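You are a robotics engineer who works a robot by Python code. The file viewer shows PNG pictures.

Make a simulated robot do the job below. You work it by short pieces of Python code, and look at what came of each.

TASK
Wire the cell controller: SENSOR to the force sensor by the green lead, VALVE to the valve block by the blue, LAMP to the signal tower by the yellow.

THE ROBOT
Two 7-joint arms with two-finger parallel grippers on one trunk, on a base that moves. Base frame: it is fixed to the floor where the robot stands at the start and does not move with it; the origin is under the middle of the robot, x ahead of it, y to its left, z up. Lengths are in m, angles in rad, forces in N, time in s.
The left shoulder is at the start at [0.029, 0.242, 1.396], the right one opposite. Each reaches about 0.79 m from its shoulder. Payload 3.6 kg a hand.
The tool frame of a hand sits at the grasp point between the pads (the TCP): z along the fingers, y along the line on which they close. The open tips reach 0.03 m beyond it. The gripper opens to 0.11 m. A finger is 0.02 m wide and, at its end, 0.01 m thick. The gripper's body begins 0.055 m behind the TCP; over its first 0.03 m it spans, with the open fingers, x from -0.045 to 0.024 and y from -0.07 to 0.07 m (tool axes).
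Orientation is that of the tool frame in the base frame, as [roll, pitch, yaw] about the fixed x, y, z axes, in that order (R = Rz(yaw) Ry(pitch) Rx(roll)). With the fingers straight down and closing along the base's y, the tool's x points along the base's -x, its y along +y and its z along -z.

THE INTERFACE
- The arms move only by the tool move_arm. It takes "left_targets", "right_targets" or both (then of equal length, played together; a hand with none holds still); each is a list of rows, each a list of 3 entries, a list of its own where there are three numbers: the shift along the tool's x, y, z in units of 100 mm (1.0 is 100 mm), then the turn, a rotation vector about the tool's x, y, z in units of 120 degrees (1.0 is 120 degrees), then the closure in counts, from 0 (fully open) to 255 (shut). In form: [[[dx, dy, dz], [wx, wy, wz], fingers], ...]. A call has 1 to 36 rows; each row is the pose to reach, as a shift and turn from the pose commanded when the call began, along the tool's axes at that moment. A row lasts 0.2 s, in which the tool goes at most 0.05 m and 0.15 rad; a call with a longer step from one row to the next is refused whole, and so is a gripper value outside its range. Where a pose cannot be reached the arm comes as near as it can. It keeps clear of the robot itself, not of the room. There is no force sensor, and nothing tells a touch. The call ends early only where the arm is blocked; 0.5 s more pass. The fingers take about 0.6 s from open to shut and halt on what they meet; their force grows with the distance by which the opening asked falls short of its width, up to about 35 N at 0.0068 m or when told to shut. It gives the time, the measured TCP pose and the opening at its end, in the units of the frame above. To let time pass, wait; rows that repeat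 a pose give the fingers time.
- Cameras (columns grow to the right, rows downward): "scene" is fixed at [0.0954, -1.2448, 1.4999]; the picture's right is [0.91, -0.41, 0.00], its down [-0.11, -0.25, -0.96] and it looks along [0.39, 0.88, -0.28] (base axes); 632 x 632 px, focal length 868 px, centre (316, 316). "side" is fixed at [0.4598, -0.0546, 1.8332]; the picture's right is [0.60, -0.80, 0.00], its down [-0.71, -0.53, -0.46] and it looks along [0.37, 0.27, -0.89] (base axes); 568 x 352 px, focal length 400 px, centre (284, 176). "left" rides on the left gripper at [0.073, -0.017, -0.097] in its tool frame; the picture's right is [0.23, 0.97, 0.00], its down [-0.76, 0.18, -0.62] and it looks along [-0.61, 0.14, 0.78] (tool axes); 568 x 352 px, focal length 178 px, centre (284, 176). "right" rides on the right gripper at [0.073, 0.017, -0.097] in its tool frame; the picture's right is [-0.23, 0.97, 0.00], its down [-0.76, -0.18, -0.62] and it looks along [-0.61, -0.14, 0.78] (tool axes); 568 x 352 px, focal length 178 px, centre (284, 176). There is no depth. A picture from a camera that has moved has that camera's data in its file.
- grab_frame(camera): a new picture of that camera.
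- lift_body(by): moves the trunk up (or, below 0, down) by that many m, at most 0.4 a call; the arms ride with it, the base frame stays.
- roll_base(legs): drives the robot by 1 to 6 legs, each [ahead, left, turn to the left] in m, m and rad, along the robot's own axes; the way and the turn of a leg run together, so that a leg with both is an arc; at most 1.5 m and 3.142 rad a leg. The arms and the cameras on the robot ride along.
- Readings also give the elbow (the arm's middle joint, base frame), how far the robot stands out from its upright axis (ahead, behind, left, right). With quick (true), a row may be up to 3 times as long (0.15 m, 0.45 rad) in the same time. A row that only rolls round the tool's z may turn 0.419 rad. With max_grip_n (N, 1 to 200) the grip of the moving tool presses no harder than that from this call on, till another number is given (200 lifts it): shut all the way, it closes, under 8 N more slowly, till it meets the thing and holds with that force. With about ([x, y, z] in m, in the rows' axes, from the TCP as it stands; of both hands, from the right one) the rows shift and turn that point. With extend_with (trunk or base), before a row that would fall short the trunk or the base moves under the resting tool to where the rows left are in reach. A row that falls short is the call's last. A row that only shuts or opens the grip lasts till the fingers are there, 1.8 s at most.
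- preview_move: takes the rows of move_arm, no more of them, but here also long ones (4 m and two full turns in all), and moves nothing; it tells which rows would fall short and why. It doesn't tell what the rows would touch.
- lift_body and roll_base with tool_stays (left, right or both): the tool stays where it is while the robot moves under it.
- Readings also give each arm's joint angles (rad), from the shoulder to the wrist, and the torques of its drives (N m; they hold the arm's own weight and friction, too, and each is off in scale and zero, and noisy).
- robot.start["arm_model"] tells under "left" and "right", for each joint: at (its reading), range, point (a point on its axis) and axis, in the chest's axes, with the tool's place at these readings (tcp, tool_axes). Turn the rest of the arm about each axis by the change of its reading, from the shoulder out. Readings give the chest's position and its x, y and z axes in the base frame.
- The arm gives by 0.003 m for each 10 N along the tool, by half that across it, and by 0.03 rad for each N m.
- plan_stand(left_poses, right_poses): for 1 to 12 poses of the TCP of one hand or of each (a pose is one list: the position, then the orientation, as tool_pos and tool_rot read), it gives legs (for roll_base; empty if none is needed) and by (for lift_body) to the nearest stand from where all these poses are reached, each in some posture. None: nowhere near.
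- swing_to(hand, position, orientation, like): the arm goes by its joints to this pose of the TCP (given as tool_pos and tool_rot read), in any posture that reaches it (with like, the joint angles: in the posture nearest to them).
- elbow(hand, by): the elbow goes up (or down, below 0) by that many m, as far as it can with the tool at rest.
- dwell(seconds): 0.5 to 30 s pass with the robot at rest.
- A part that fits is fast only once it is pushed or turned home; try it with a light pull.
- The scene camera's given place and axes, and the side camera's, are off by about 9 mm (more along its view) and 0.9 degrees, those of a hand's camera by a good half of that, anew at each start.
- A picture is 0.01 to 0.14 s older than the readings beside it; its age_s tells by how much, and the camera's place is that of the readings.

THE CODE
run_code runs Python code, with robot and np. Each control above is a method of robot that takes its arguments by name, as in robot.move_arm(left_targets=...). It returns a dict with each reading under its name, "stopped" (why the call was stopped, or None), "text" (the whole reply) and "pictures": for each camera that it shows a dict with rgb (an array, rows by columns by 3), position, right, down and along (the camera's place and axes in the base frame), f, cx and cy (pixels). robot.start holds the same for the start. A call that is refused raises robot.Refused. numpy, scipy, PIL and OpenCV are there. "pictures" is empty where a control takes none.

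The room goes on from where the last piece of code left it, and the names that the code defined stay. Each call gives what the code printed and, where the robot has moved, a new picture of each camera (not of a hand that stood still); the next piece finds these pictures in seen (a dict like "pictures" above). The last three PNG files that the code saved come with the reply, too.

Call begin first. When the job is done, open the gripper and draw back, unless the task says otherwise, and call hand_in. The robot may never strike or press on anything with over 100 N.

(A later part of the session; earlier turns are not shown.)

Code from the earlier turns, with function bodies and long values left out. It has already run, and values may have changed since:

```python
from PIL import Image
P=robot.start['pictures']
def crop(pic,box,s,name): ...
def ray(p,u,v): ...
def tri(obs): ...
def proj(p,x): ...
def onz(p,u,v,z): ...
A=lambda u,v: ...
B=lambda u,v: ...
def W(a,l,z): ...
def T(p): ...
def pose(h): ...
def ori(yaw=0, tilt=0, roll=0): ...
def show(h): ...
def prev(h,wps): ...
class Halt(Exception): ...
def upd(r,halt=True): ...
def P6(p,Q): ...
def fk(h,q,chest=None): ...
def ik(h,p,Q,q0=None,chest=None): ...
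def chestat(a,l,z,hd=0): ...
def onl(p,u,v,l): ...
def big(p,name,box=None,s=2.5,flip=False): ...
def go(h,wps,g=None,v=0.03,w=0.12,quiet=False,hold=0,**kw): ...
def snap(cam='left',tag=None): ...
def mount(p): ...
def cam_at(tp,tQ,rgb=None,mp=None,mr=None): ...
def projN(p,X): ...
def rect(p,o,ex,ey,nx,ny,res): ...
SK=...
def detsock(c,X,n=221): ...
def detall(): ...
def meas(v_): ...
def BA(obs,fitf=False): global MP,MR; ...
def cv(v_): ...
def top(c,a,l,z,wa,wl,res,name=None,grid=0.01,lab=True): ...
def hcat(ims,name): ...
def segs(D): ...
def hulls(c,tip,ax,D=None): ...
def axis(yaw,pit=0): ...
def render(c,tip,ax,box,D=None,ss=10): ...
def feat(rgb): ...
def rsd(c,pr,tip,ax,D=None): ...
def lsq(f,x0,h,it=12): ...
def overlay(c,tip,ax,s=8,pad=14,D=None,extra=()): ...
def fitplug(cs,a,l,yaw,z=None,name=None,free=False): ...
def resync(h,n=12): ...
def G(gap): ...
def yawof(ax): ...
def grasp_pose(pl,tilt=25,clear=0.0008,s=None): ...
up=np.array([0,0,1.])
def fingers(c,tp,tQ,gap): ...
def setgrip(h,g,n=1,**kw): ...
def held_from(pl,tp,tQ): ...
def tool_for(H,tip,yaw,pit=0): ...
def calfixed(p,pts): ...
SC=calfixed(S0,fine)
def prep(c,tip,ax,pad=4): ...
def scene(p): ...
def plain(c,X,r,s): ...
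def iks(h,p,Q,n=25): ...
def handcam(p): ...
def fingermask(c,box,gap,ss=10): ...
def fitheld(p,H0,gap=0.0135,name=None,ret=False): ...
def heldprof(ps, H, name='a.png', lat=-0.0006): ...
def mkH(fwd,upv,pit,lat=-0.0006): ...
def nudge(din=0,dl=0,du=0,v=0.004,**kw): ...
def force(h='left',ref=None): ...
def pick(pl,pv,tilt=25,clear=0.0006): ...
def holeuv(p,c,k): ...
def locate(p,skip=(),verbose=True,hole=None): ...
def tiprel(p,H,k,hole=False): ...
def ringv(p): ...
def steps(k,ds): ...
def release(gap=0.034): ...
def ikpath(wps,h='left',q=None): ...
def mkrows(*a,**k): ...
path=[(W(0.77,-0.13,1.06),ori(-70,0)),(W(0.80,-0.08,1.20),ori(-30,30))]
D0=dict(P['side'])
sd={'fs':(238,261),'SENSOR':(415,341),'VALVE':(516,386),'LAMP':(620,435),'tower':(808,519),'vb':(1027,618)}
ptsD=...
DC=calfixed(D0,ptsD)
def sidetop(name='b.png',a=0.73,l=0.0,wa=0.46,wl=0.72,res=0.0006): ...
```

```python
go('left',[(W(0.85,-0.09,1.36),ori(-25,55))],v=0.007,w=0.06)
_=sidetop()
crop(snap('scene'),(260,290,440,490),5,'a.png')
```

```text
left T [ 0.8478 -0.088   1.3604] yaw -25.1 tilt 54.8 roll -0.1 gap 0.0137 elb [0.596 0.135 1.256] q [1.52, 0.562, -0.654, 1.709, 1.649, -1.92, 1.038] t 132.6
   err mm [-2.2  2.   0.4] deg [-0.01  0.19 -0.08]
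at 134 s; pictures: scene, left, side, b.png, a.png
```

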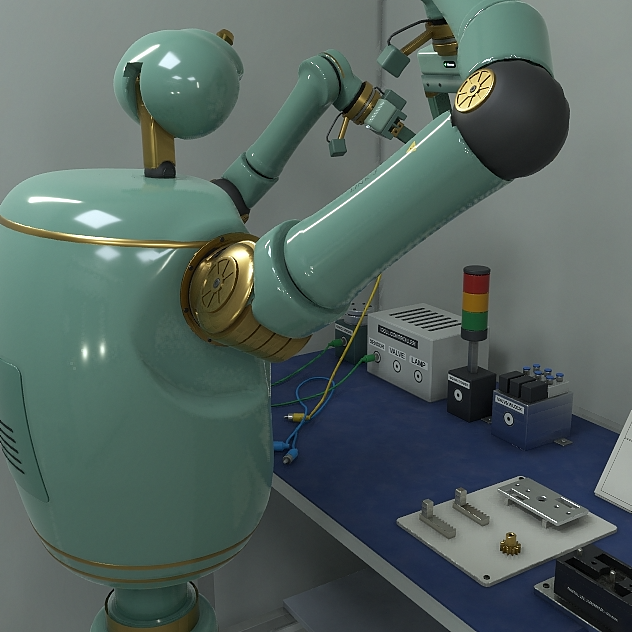

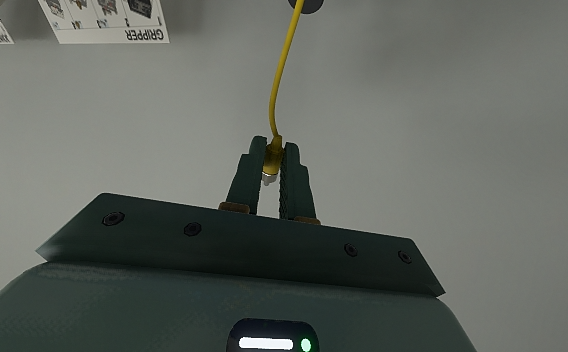

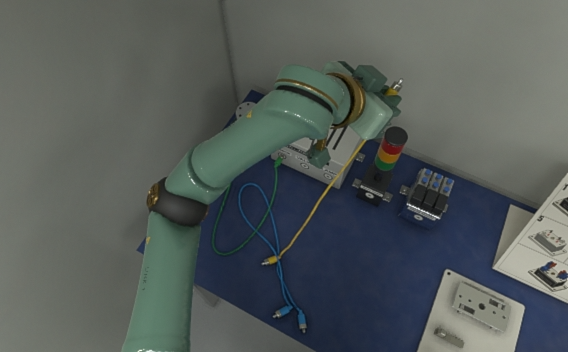

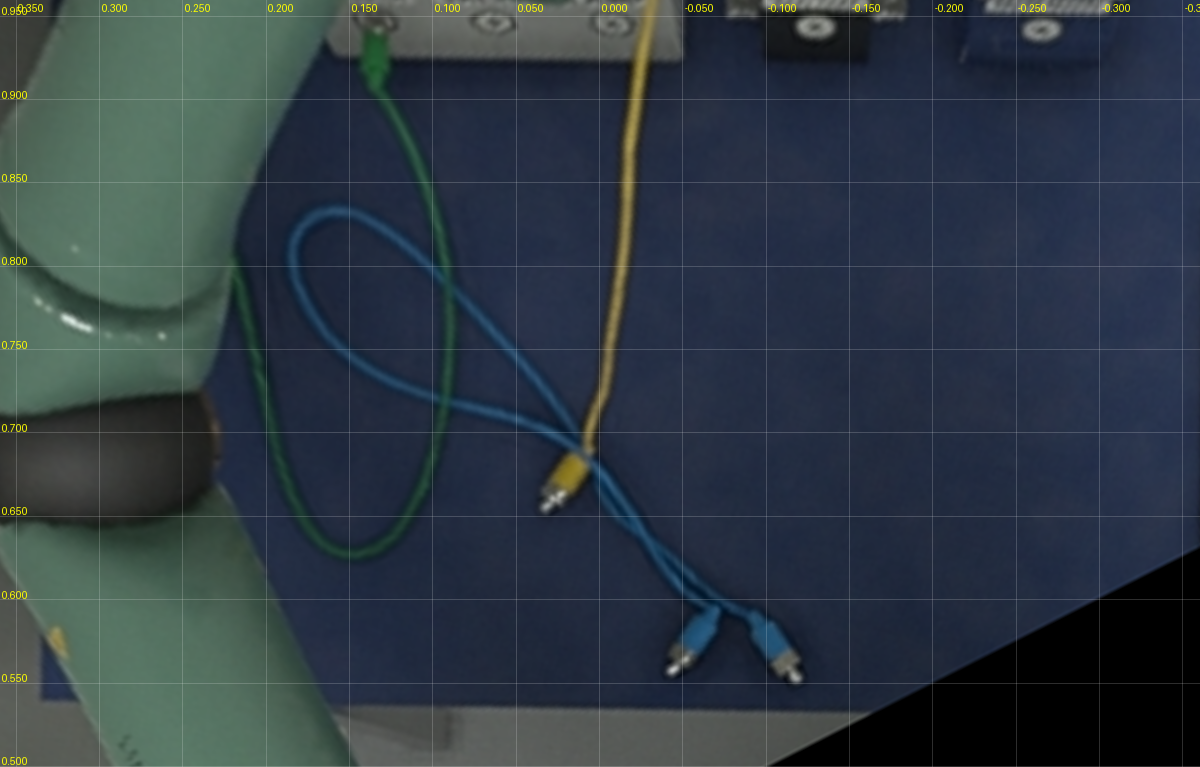

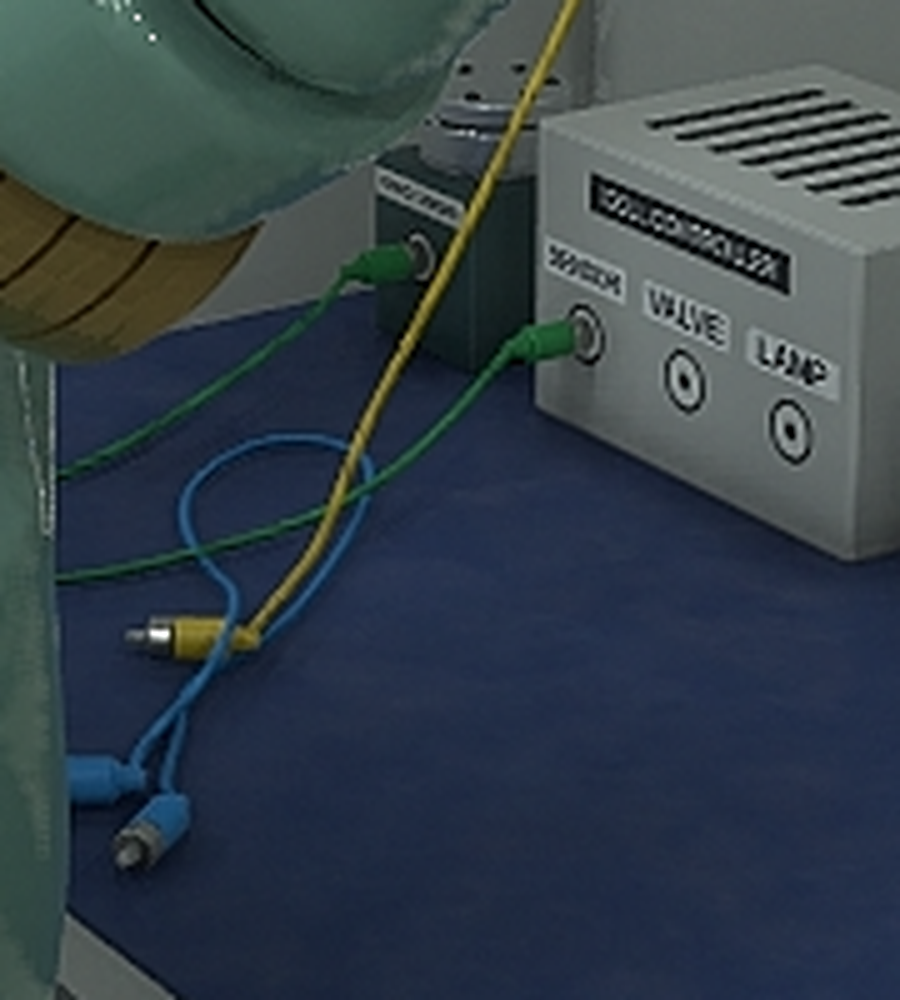

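```python
prev('left',[(W(0.82,-0.07,1.46),ori(-25,65))])
go('left',[(W(0.82,-0.07,1.46),ori(-25,65))],v=0.007,w=0.06)
_=sidetop()
crop(snap('scene'),(260,290,440,490),5,'a.png')
```

```text
every row is in reach
left T [ 0.8168 -0.0675  1.4592] yaw -25.2 tilt 65.2 roll -0.3 gap 0.0137 elb [0.59  0.142 1.292] q [1.669, 0.583, -0.569, 1.705, 1.696, -1.932, 1.045] t 137.6
   err mm [-3.2  2.5 -0.8] deg [-0.34 -0.07 -0.16]
at 139 s; pictures: scene, left, side, b.png, a.png
```

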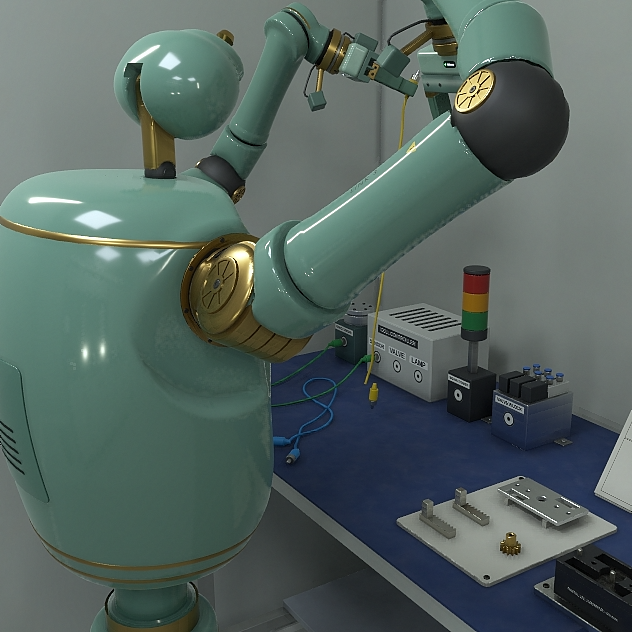

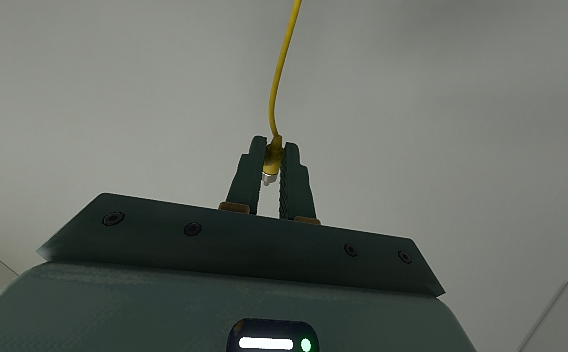

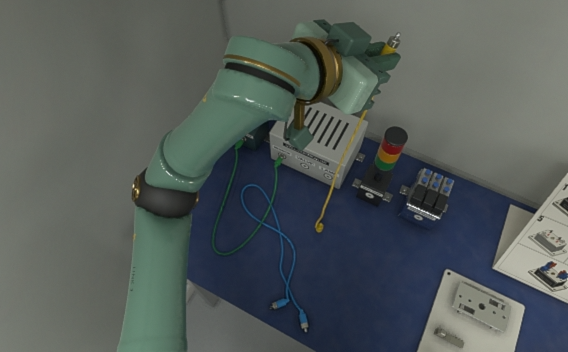

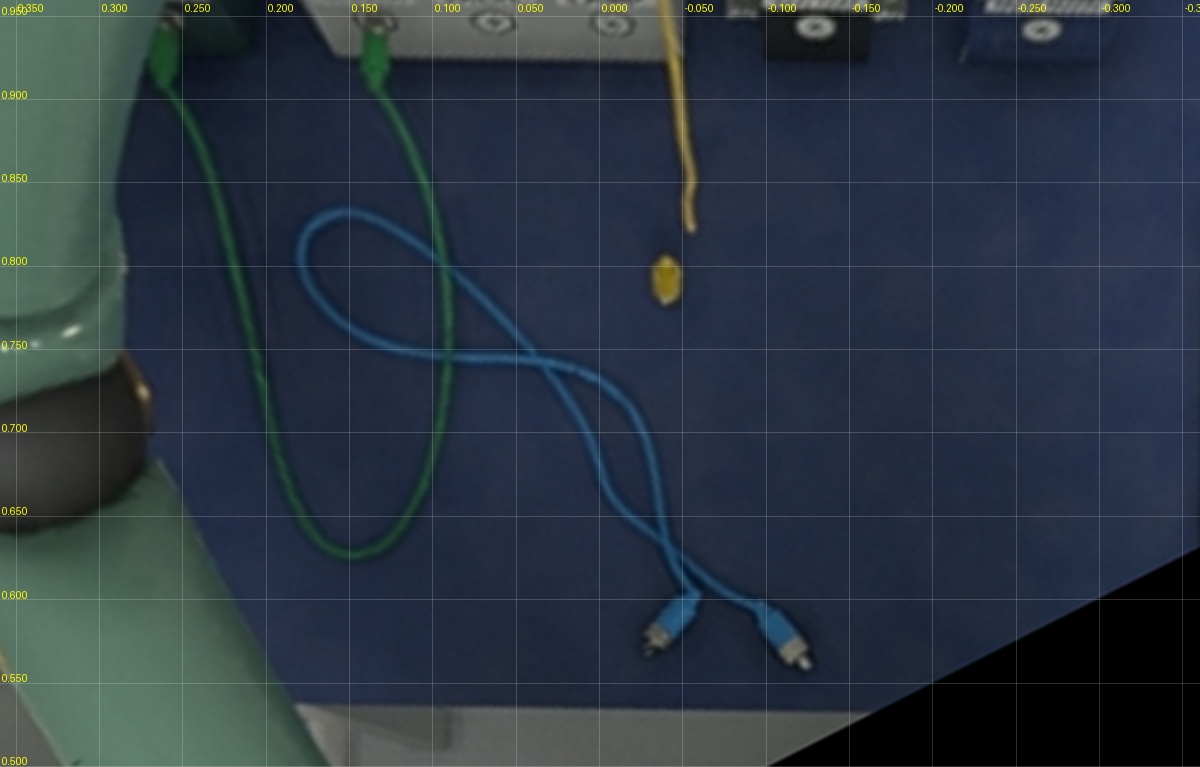

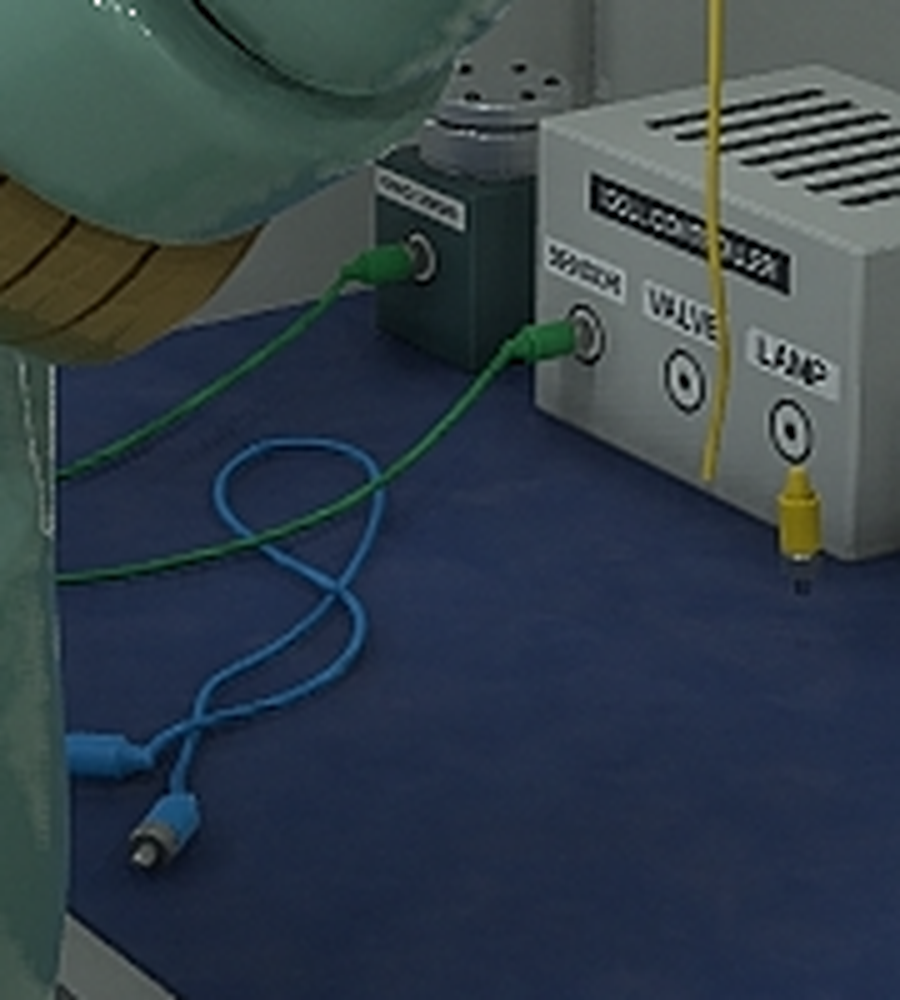

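```python
ims=[]
for d in (3,6,8):
    upd(robot.dwell(seconds=d));p=snap('scene');ims.append(Image.fromarray(p['rgb']).crop((340,330,430,430)).resize((450,500),Image.BICUBIC))
hcat(ims,'a.png')
```

```text
at 161 s; pictures: scene, side, a.png
```

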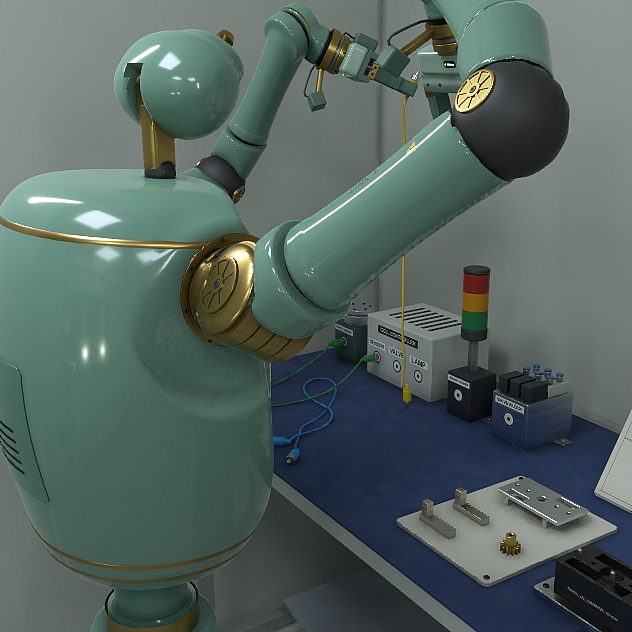

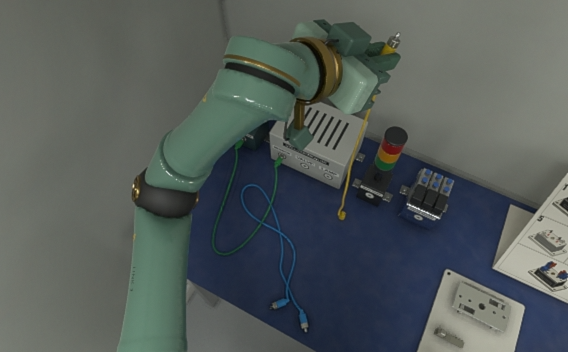

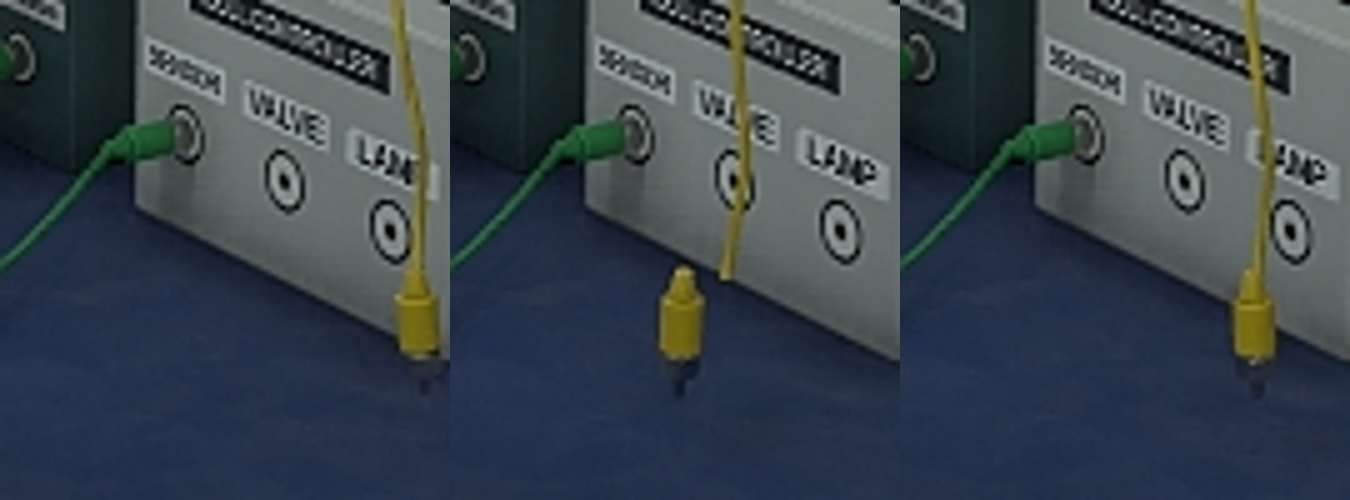

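```python
path=[(W(0.825,-0.15,1.455),ori(-20,62)),(W(0.825,-0.15,1.42),ori(-20,60))]
path2=[(W(0.75,-0.21,1.33),ori(-20,45)),(W(0.65,-0.29,1.18),ori(-20,20))]
path3=[(W(0.65,-0.22,1.11),ori(10,10)),(W(0.81,-0.065,0.90),ori(35,0))]
prev('left',path+path2+path3)
go('left',path,v=0.006,w=0.05)
upd(robot.dwell(seconds=2))
go('left',path2[:1],v=0.01,w=0.06)
_=sidetop()
```

```text
every row is in reach
left T [ 0.8249 -0.148   1.4211] yaw -20.2 tilt 59.9 roll -0.0 gap 0.0137 elb [0.609 0.098 1.301] q [1.7, 0.433, -0.761, 1.723, 1.597, -2.011, 1.319] t 169.2
   err mm [-0.1  2.   1.1] deg [ 0.01  0.07 -0.17]
left T [ 0.7486 -0.207   1.33  ] yaw -20.1 tilt 45.0 roll -0.1 gap 0.0137 elb [0.613 0.087 1.315] q [1.772, 0.407, -1.014, 1.915, 1.913, -2.182, 1.782] t 174.5
   err mm [-1.4  3.   0. ] deg [-0.15  0.02 -0.12]
at 175 s; pictures: scene, left, side, b.png
```

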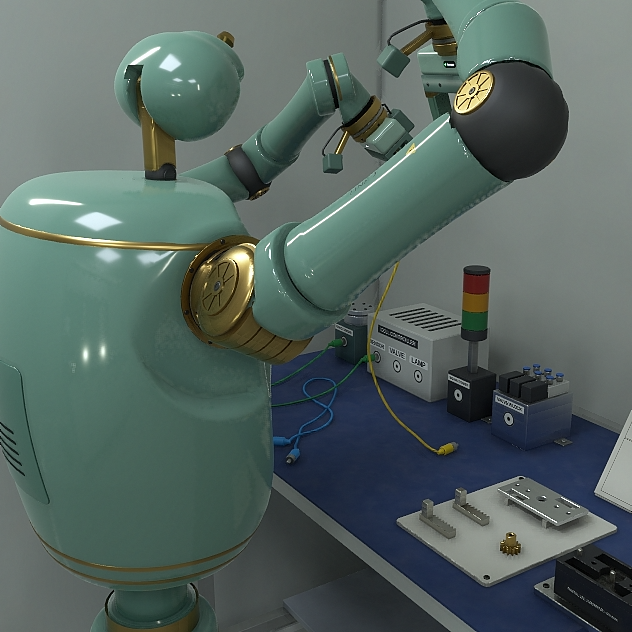

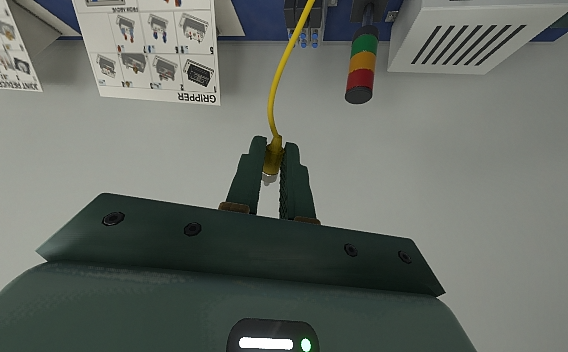

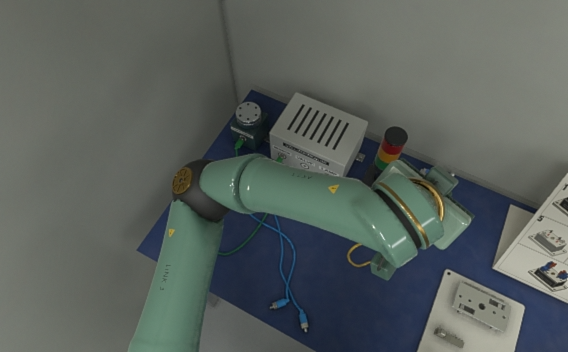

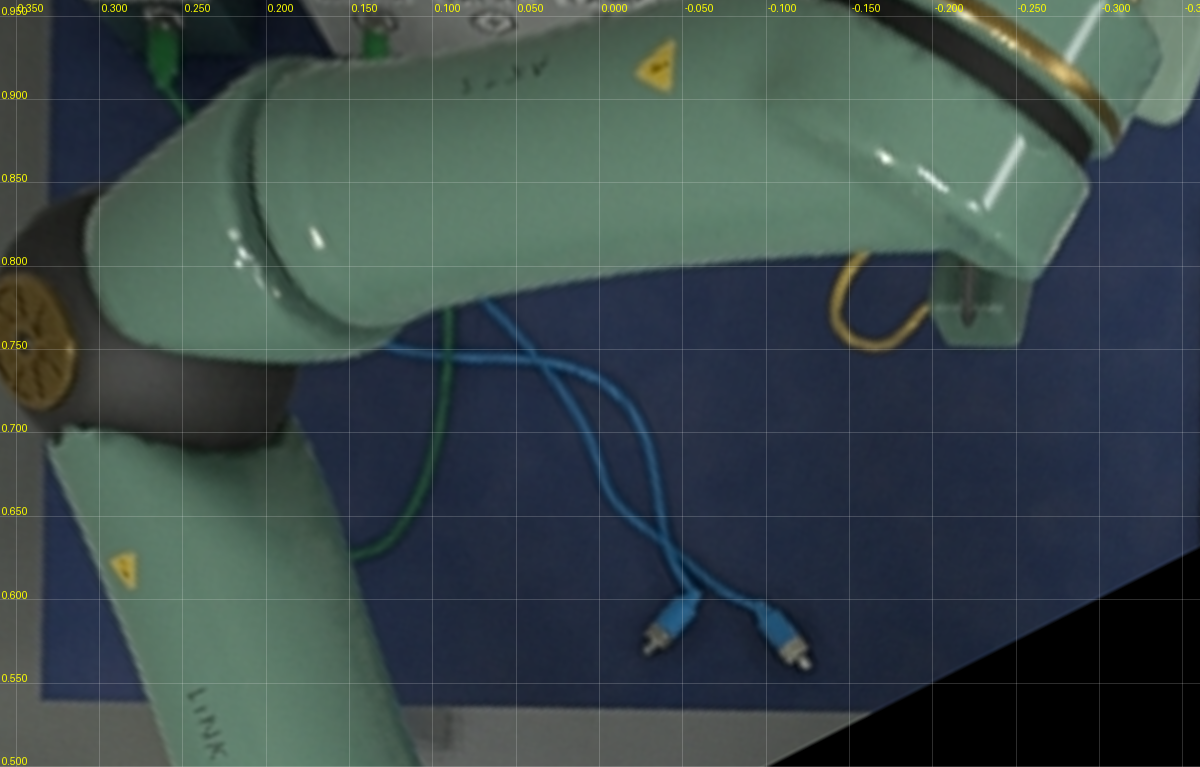

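```python
print(T(onz(SC,448,449,0.8675)))
go('left',[(W(0.77,-0.20,1.24),ori(10,30)),(W(0.78,-0.18,1.13),ori(30,15))],v=0.01,w=0.06)
crop(snap('scene'),(260,290,520,520),4,'a.png')
```

```text
[ 0.8083 -0.2341  0.8675]
left T [ 0.7786 -0.1768  1.1307] yaw 29.9 tilt 15.1 roll -0.2 gap 0.0137 elb [0.62  0.063 1.282] q [1.681, 0.346, -1.464, 1.595, 2.087, -2.157, 2.505] t 179.4
   err mm [-1.4  3.2  0.7] deg [-0.14 -0.16 -0.05]
at 179 s; pictures: scene, left, side, a.png
```

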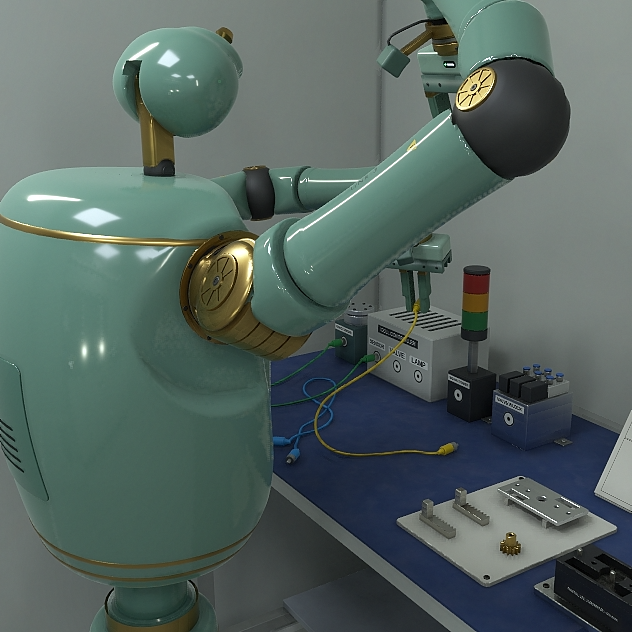

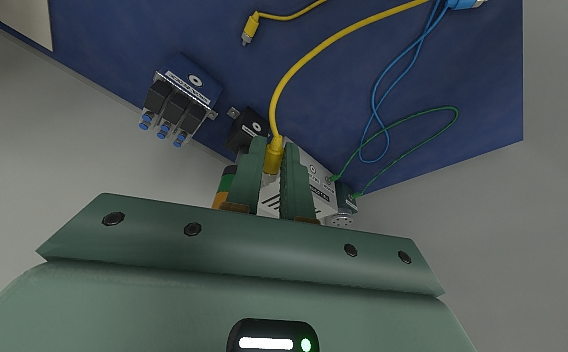

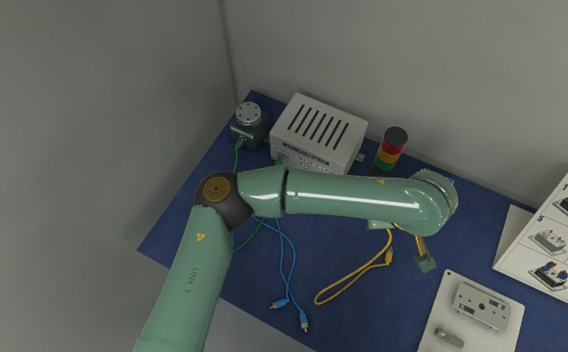

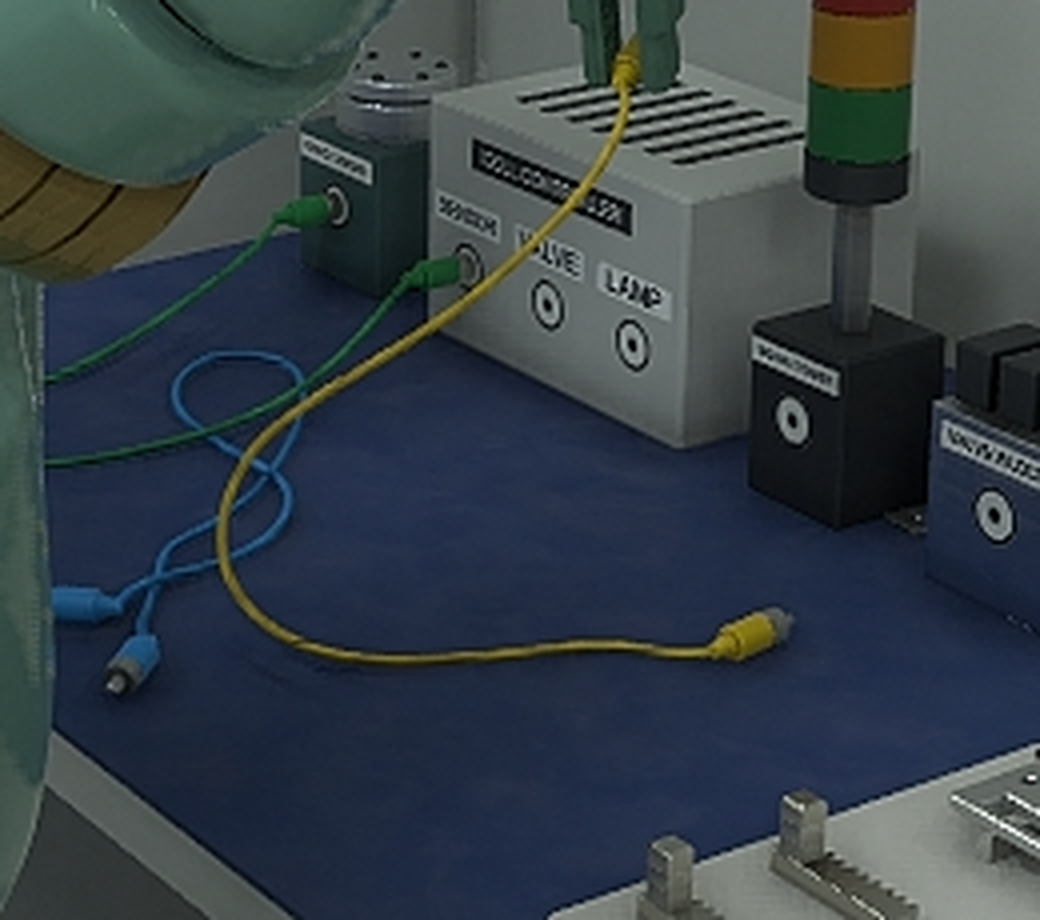

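```python
path=[(W(0.815,-0.175,1.02),ori(20,10)),(W(0.83,-0.165,0.93),ori(10,3))]
prev('left',path+[(W(0.83,-0.165,0.893),ori(10,3))])
go('left',path,v=0.012,w=0.06)
crop(snap('scene'),(260,290,520,520),4,'a.png');_=sidetop()
```

```text
every row is in reach
left T [ 0.8293 -0.1632  0.9311] yaw 9.9 tilt 3.0 roll -0.1 gap 0.0137 elb [0.608 0.029 1.146] q [1.25, 0.239, -1.325, 1.098, 1.667, -1.785, 1.567] t 183.4
   err mm [-0.7  1.8  1.1] deg [-0.14 -0.06 -0.12]
at 183 s; pictures: scene, left, side, a.png, b.png
```

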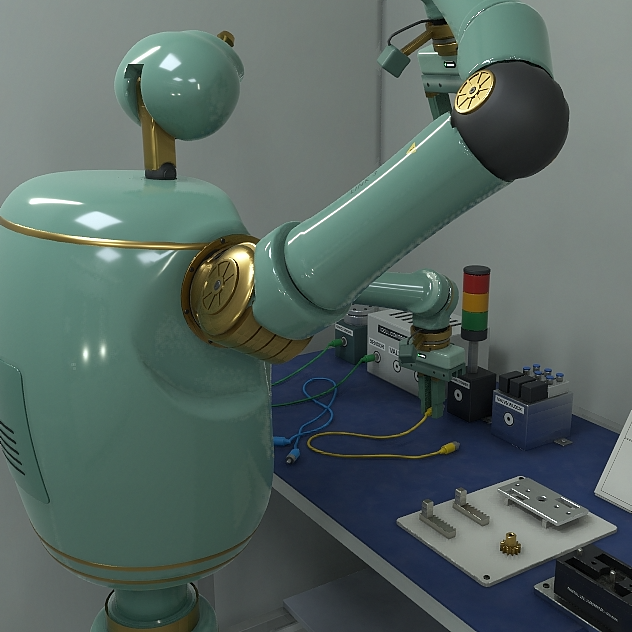

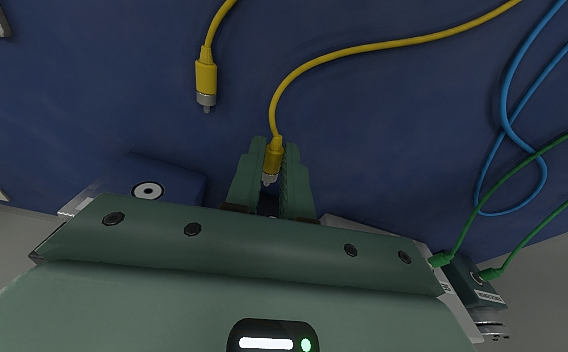

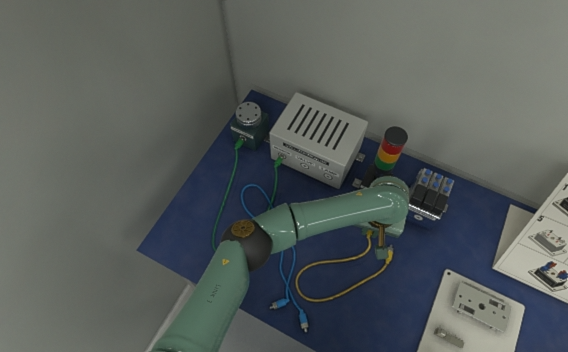

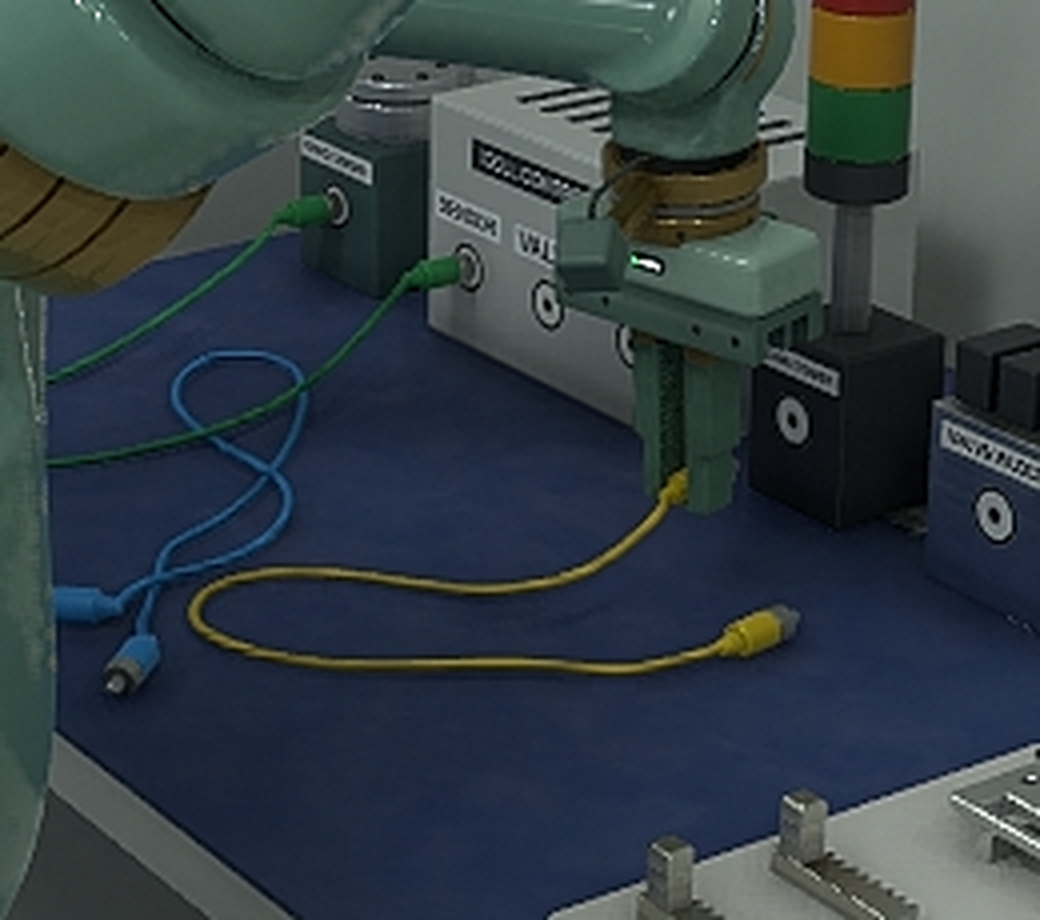

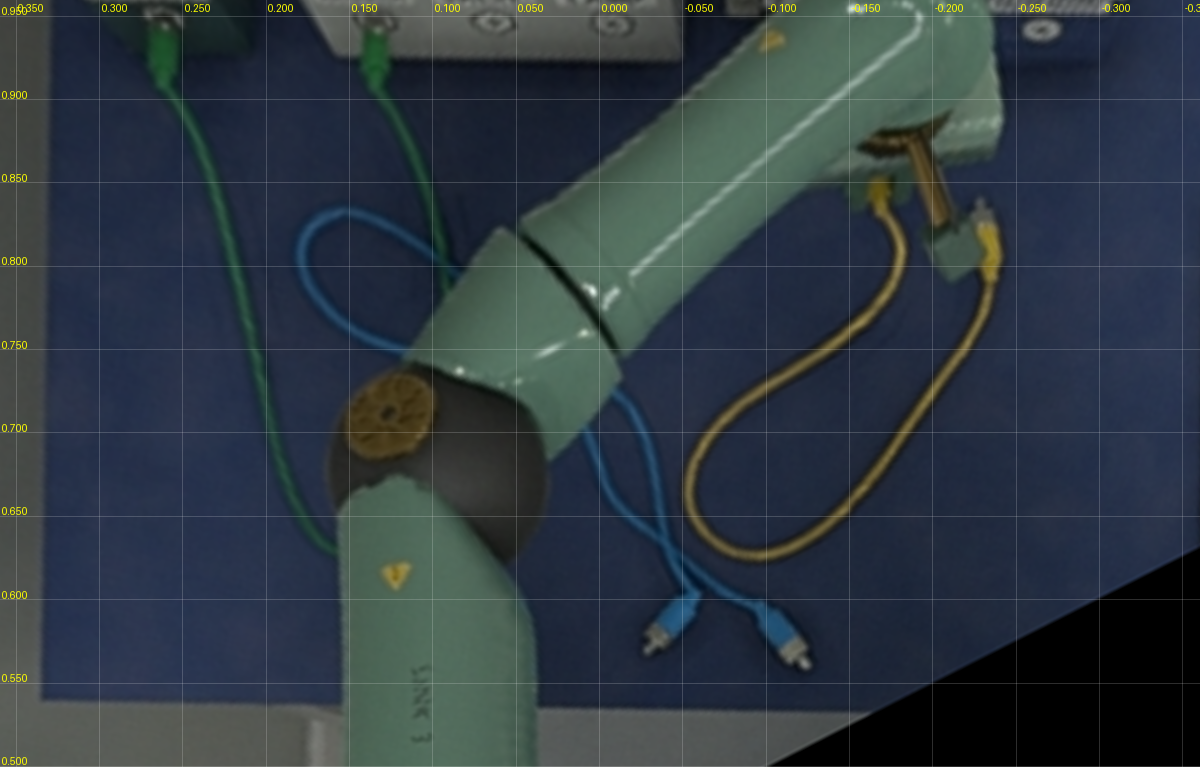

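```python
go('left',[(W(0.825,-0.17,0.8930),ori(0,0))],v=0.008)
setgrip('left',G(0.019),n=6,quiet=True)
go('left',[(W(0.825,-0.17,0.95),ori(0,0))],v=0.01,g=G(0.024),quiet=True)
pa=snap()
go('left',[(W(0.72,-0.12,1.0),ori(-5,0)),(W(0.66,-0.07,0.98),ori(-5,-5))],g=0);pb=snap()
top(cv(pb),0.66,-0.05,0.864,0.28,0.4,0.00033,'a.png',grid=0.02)
```

```text
left T [ 0.8228 -0.1709  0.8958] yaw -0.1 tilt 0.4 roll 0.0 gap 0.0137 elb [0.602 0.016 1.134] q [1.197, 0.18, -1.321, 0.979, 1.637, -1.733, 1.319] t 184.8
   err mm [-2.2 -0.9  2.8] deg [ 0.02 -0.4  -0.08]
left T [ 0.6575 -0.0702  0.9815] yaw -4.9 tilt -5.0 roll -0.3 gap 0.11 elb [0.541 0.185 1.169] q [1.234, 0.792, -1.377, 2.007, 1.995, -1.993, 1.773] t 189.9
   err mm [-2.5 -0.2  1.5] deg [-0.26  0.01  0.07]
at 190 s; pictures: scene, left, side, a.png
```

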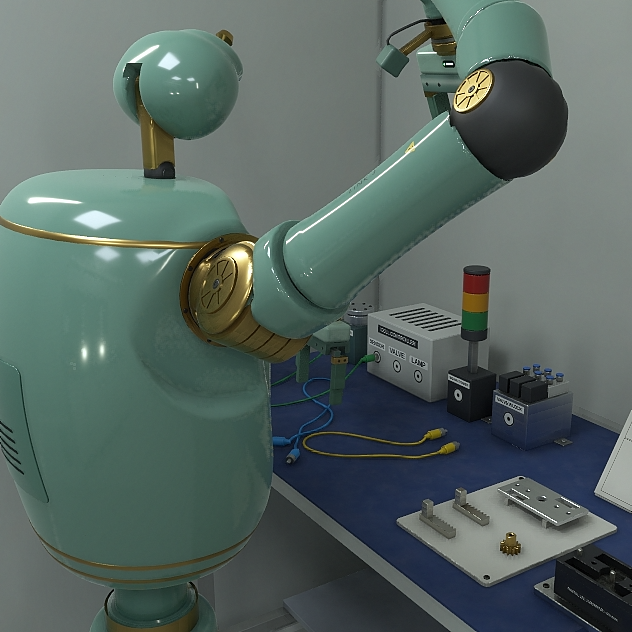

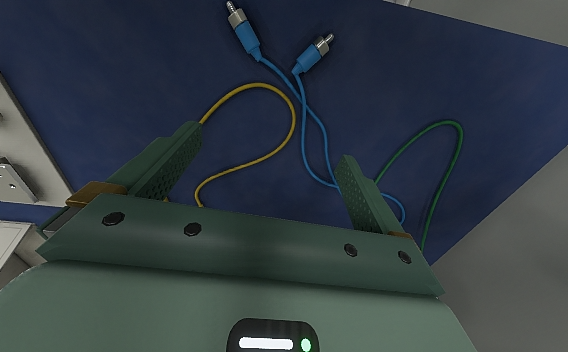

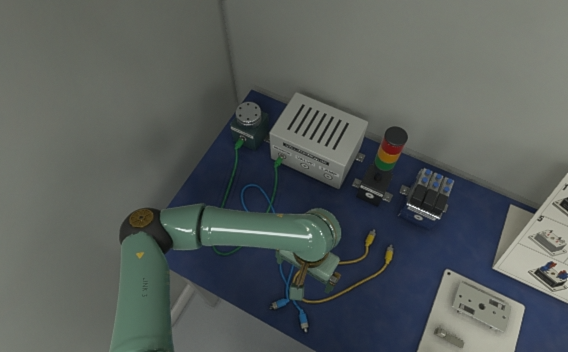

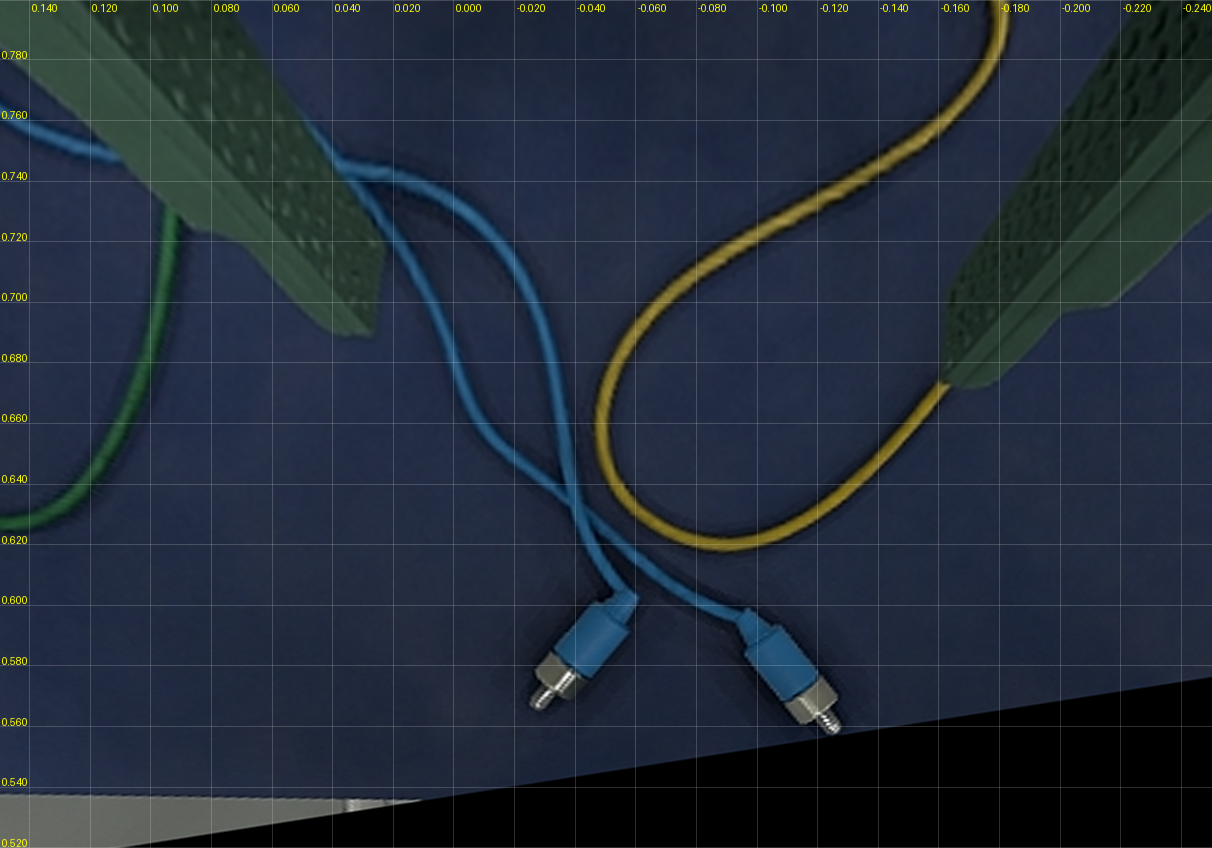

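```python
B2=fitplug([cv(pb)],0.558,-0.127,-141);B1=fitplug([cv(pb)],0.566,-0.026,137)
gp,gQ=grasp_pose(B2,25,clear=0.0015)
path=[(W(0.64,-0.08,0.97),ori(-80,10)),(gp+up*0.04,gQ),(gp,gQ)]
prev('left',path);ikpath(path)
```

```text
tip a 0.5590 l -0.1252 yaw -141.5 z 0.8675 pitch 0.0 rms 0.0273
tip a 0.5671 l -0.0271 yaw 138.8 z 0.8675 pitch 0.0 rms 0.0255
every row is in reach
[ 1.    0.88 -1.19  2.15  1.76 -1.8   0.36] 0.0 0.0 elb [0.5  0.21 1.14]
[ 0.81  0.78 -1.08  2.    2.05 -1.92 -0.77] 0.0 0.0 elb [0.49 0.19 1.1 ]
[ 0.73  0.75 -1.07  1.92  1.93 -1.87 -0.87] 0.0 0.0 elb [0.48 0.18 1.08]
at 190 s; pictures: scene, side
```

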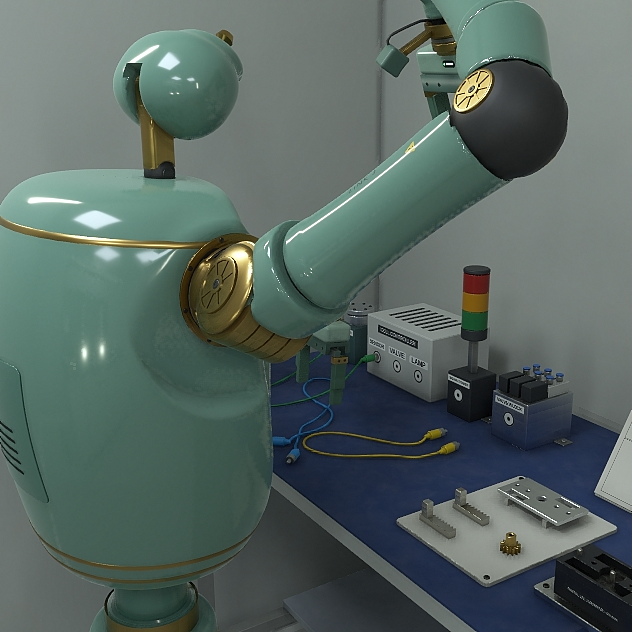

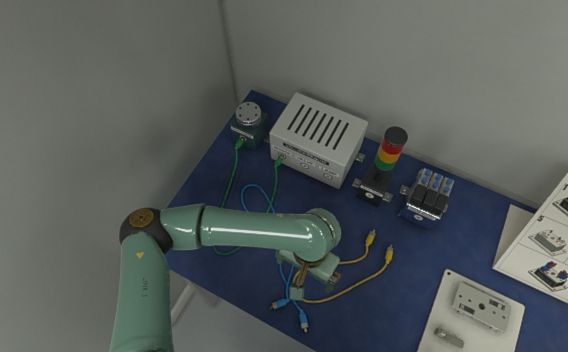

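```python
resync('left',18)
go('left',path[:2],g=G(0.034),w=0.12)
pv=snap()
B2n=fitplug([cv(pv)],*T(B2[0])[:2],yawof(B2[1]),name='a.png');print(T(meas(pv)[0]-pv['cmd'][0]))
```

```text
resync [-0.0012  0.0011  0.0004 -0.0028 -0.0011 -0.0015]
left T [ 0.5924 -0.102   0.9318] yaw -141.7 tilt 24.7 roll 0.1 gap 0.0336 elb [0.496 0.188 1.098] q [0.827, 0.789, -1.094, 2.004, 2.046, -1.909, -0.775] t 194.6
   err mm [ 2.9 -1.  -1.1] deg [ 0.08 -0.32 -0.21]
tip a 0.5600 l -0.1238 yaw -141.2 z 0.8675 pitch 0.0 rms 0.0302
[ 0.0026 -0.0007 -0.0004]
at 195 s; pictures: scene, left, side, a.png
```

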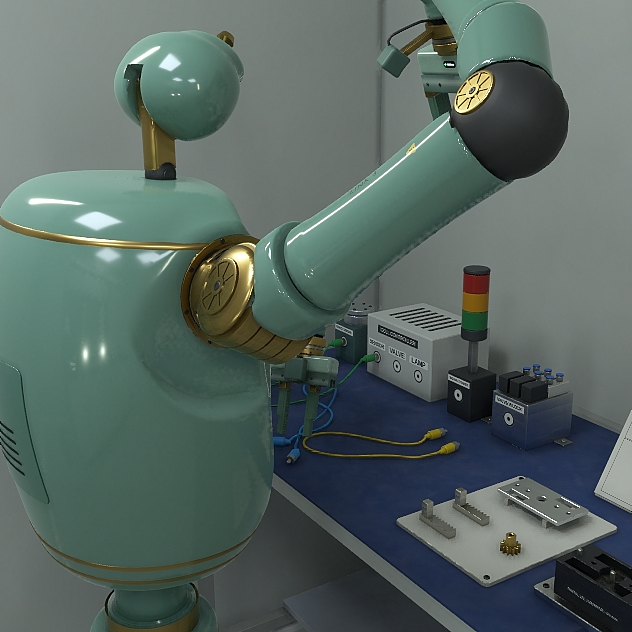

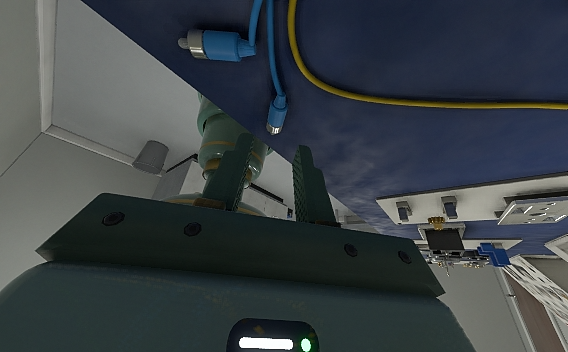

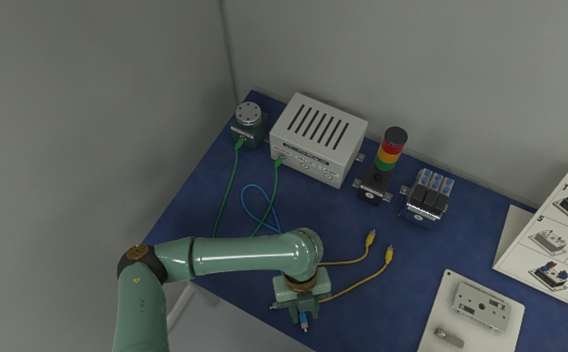

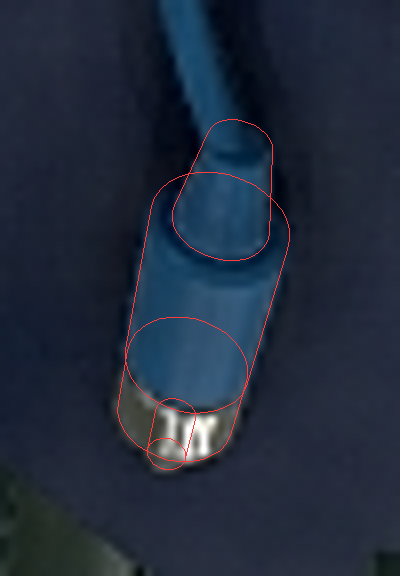

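```python
def pick(pl,pv,tilt=25,clear=0.0012):
    off=(pv['ba'] if 'ba' in pv else meas(pv))[0]-pv['cmd'][0];off[2]=min(off[2],0)
    gp,gQ=grasp_pose(pl,tilt,clear);gp=gp-off+gQ@np.array([0,0.0006,0])
    go('left',[(gp+up*0.02,gQ),(gp,gQ)],v=0.008,quiet=True)
    setgrip('left',255,max_grip_n=35)
    p=snap();return gp,gQ,p
gp,gQ,p1=pick(B2n,pv)
H=mkH(0.0385,-0.0252,0,-0.0005)
go('left',[(gp+up*0.022,gQ),(W(0.65,-0.13,0.922),ori(-115,25)),(W(0.73,-0.13,0.925),ori(-80,25)),(W(0.80,-0.07,0.93),ori(-45,25))],v=0.015,w=0.09)
p=snap();heldprof([p1,p],H,'a.png');_=sidetop()
```

```text
left T [ 0.59   -0.0992  0.8944] yaw -141.0 tilt 24.9 roll 0.1 gap 0.0132 elb [0.479 0.182 1.083] q [0.738, 0.768, -1.087, 1.934, 1.934, -1.847, -0.871] t 196.9
   err mm [1.8 0.  1.4] deg [-0.02 -0.19  0.18]
left T [ 0.8009 -0.0717  0.9312] yaw -45.0 tilt 24.8 roll -0.1 gap 0.0133 elb [0.508 0.158 1.09 ] q [0.841, 0.663, -0.901, 1.623, 1.417, -1.478, 0.367] t 201.7
   err mm [ 0.9 -1.7  1.2] deg [0.08 0.19 0.01]
at 202 s; pictures: scene, left, side, a.png, b.png
```

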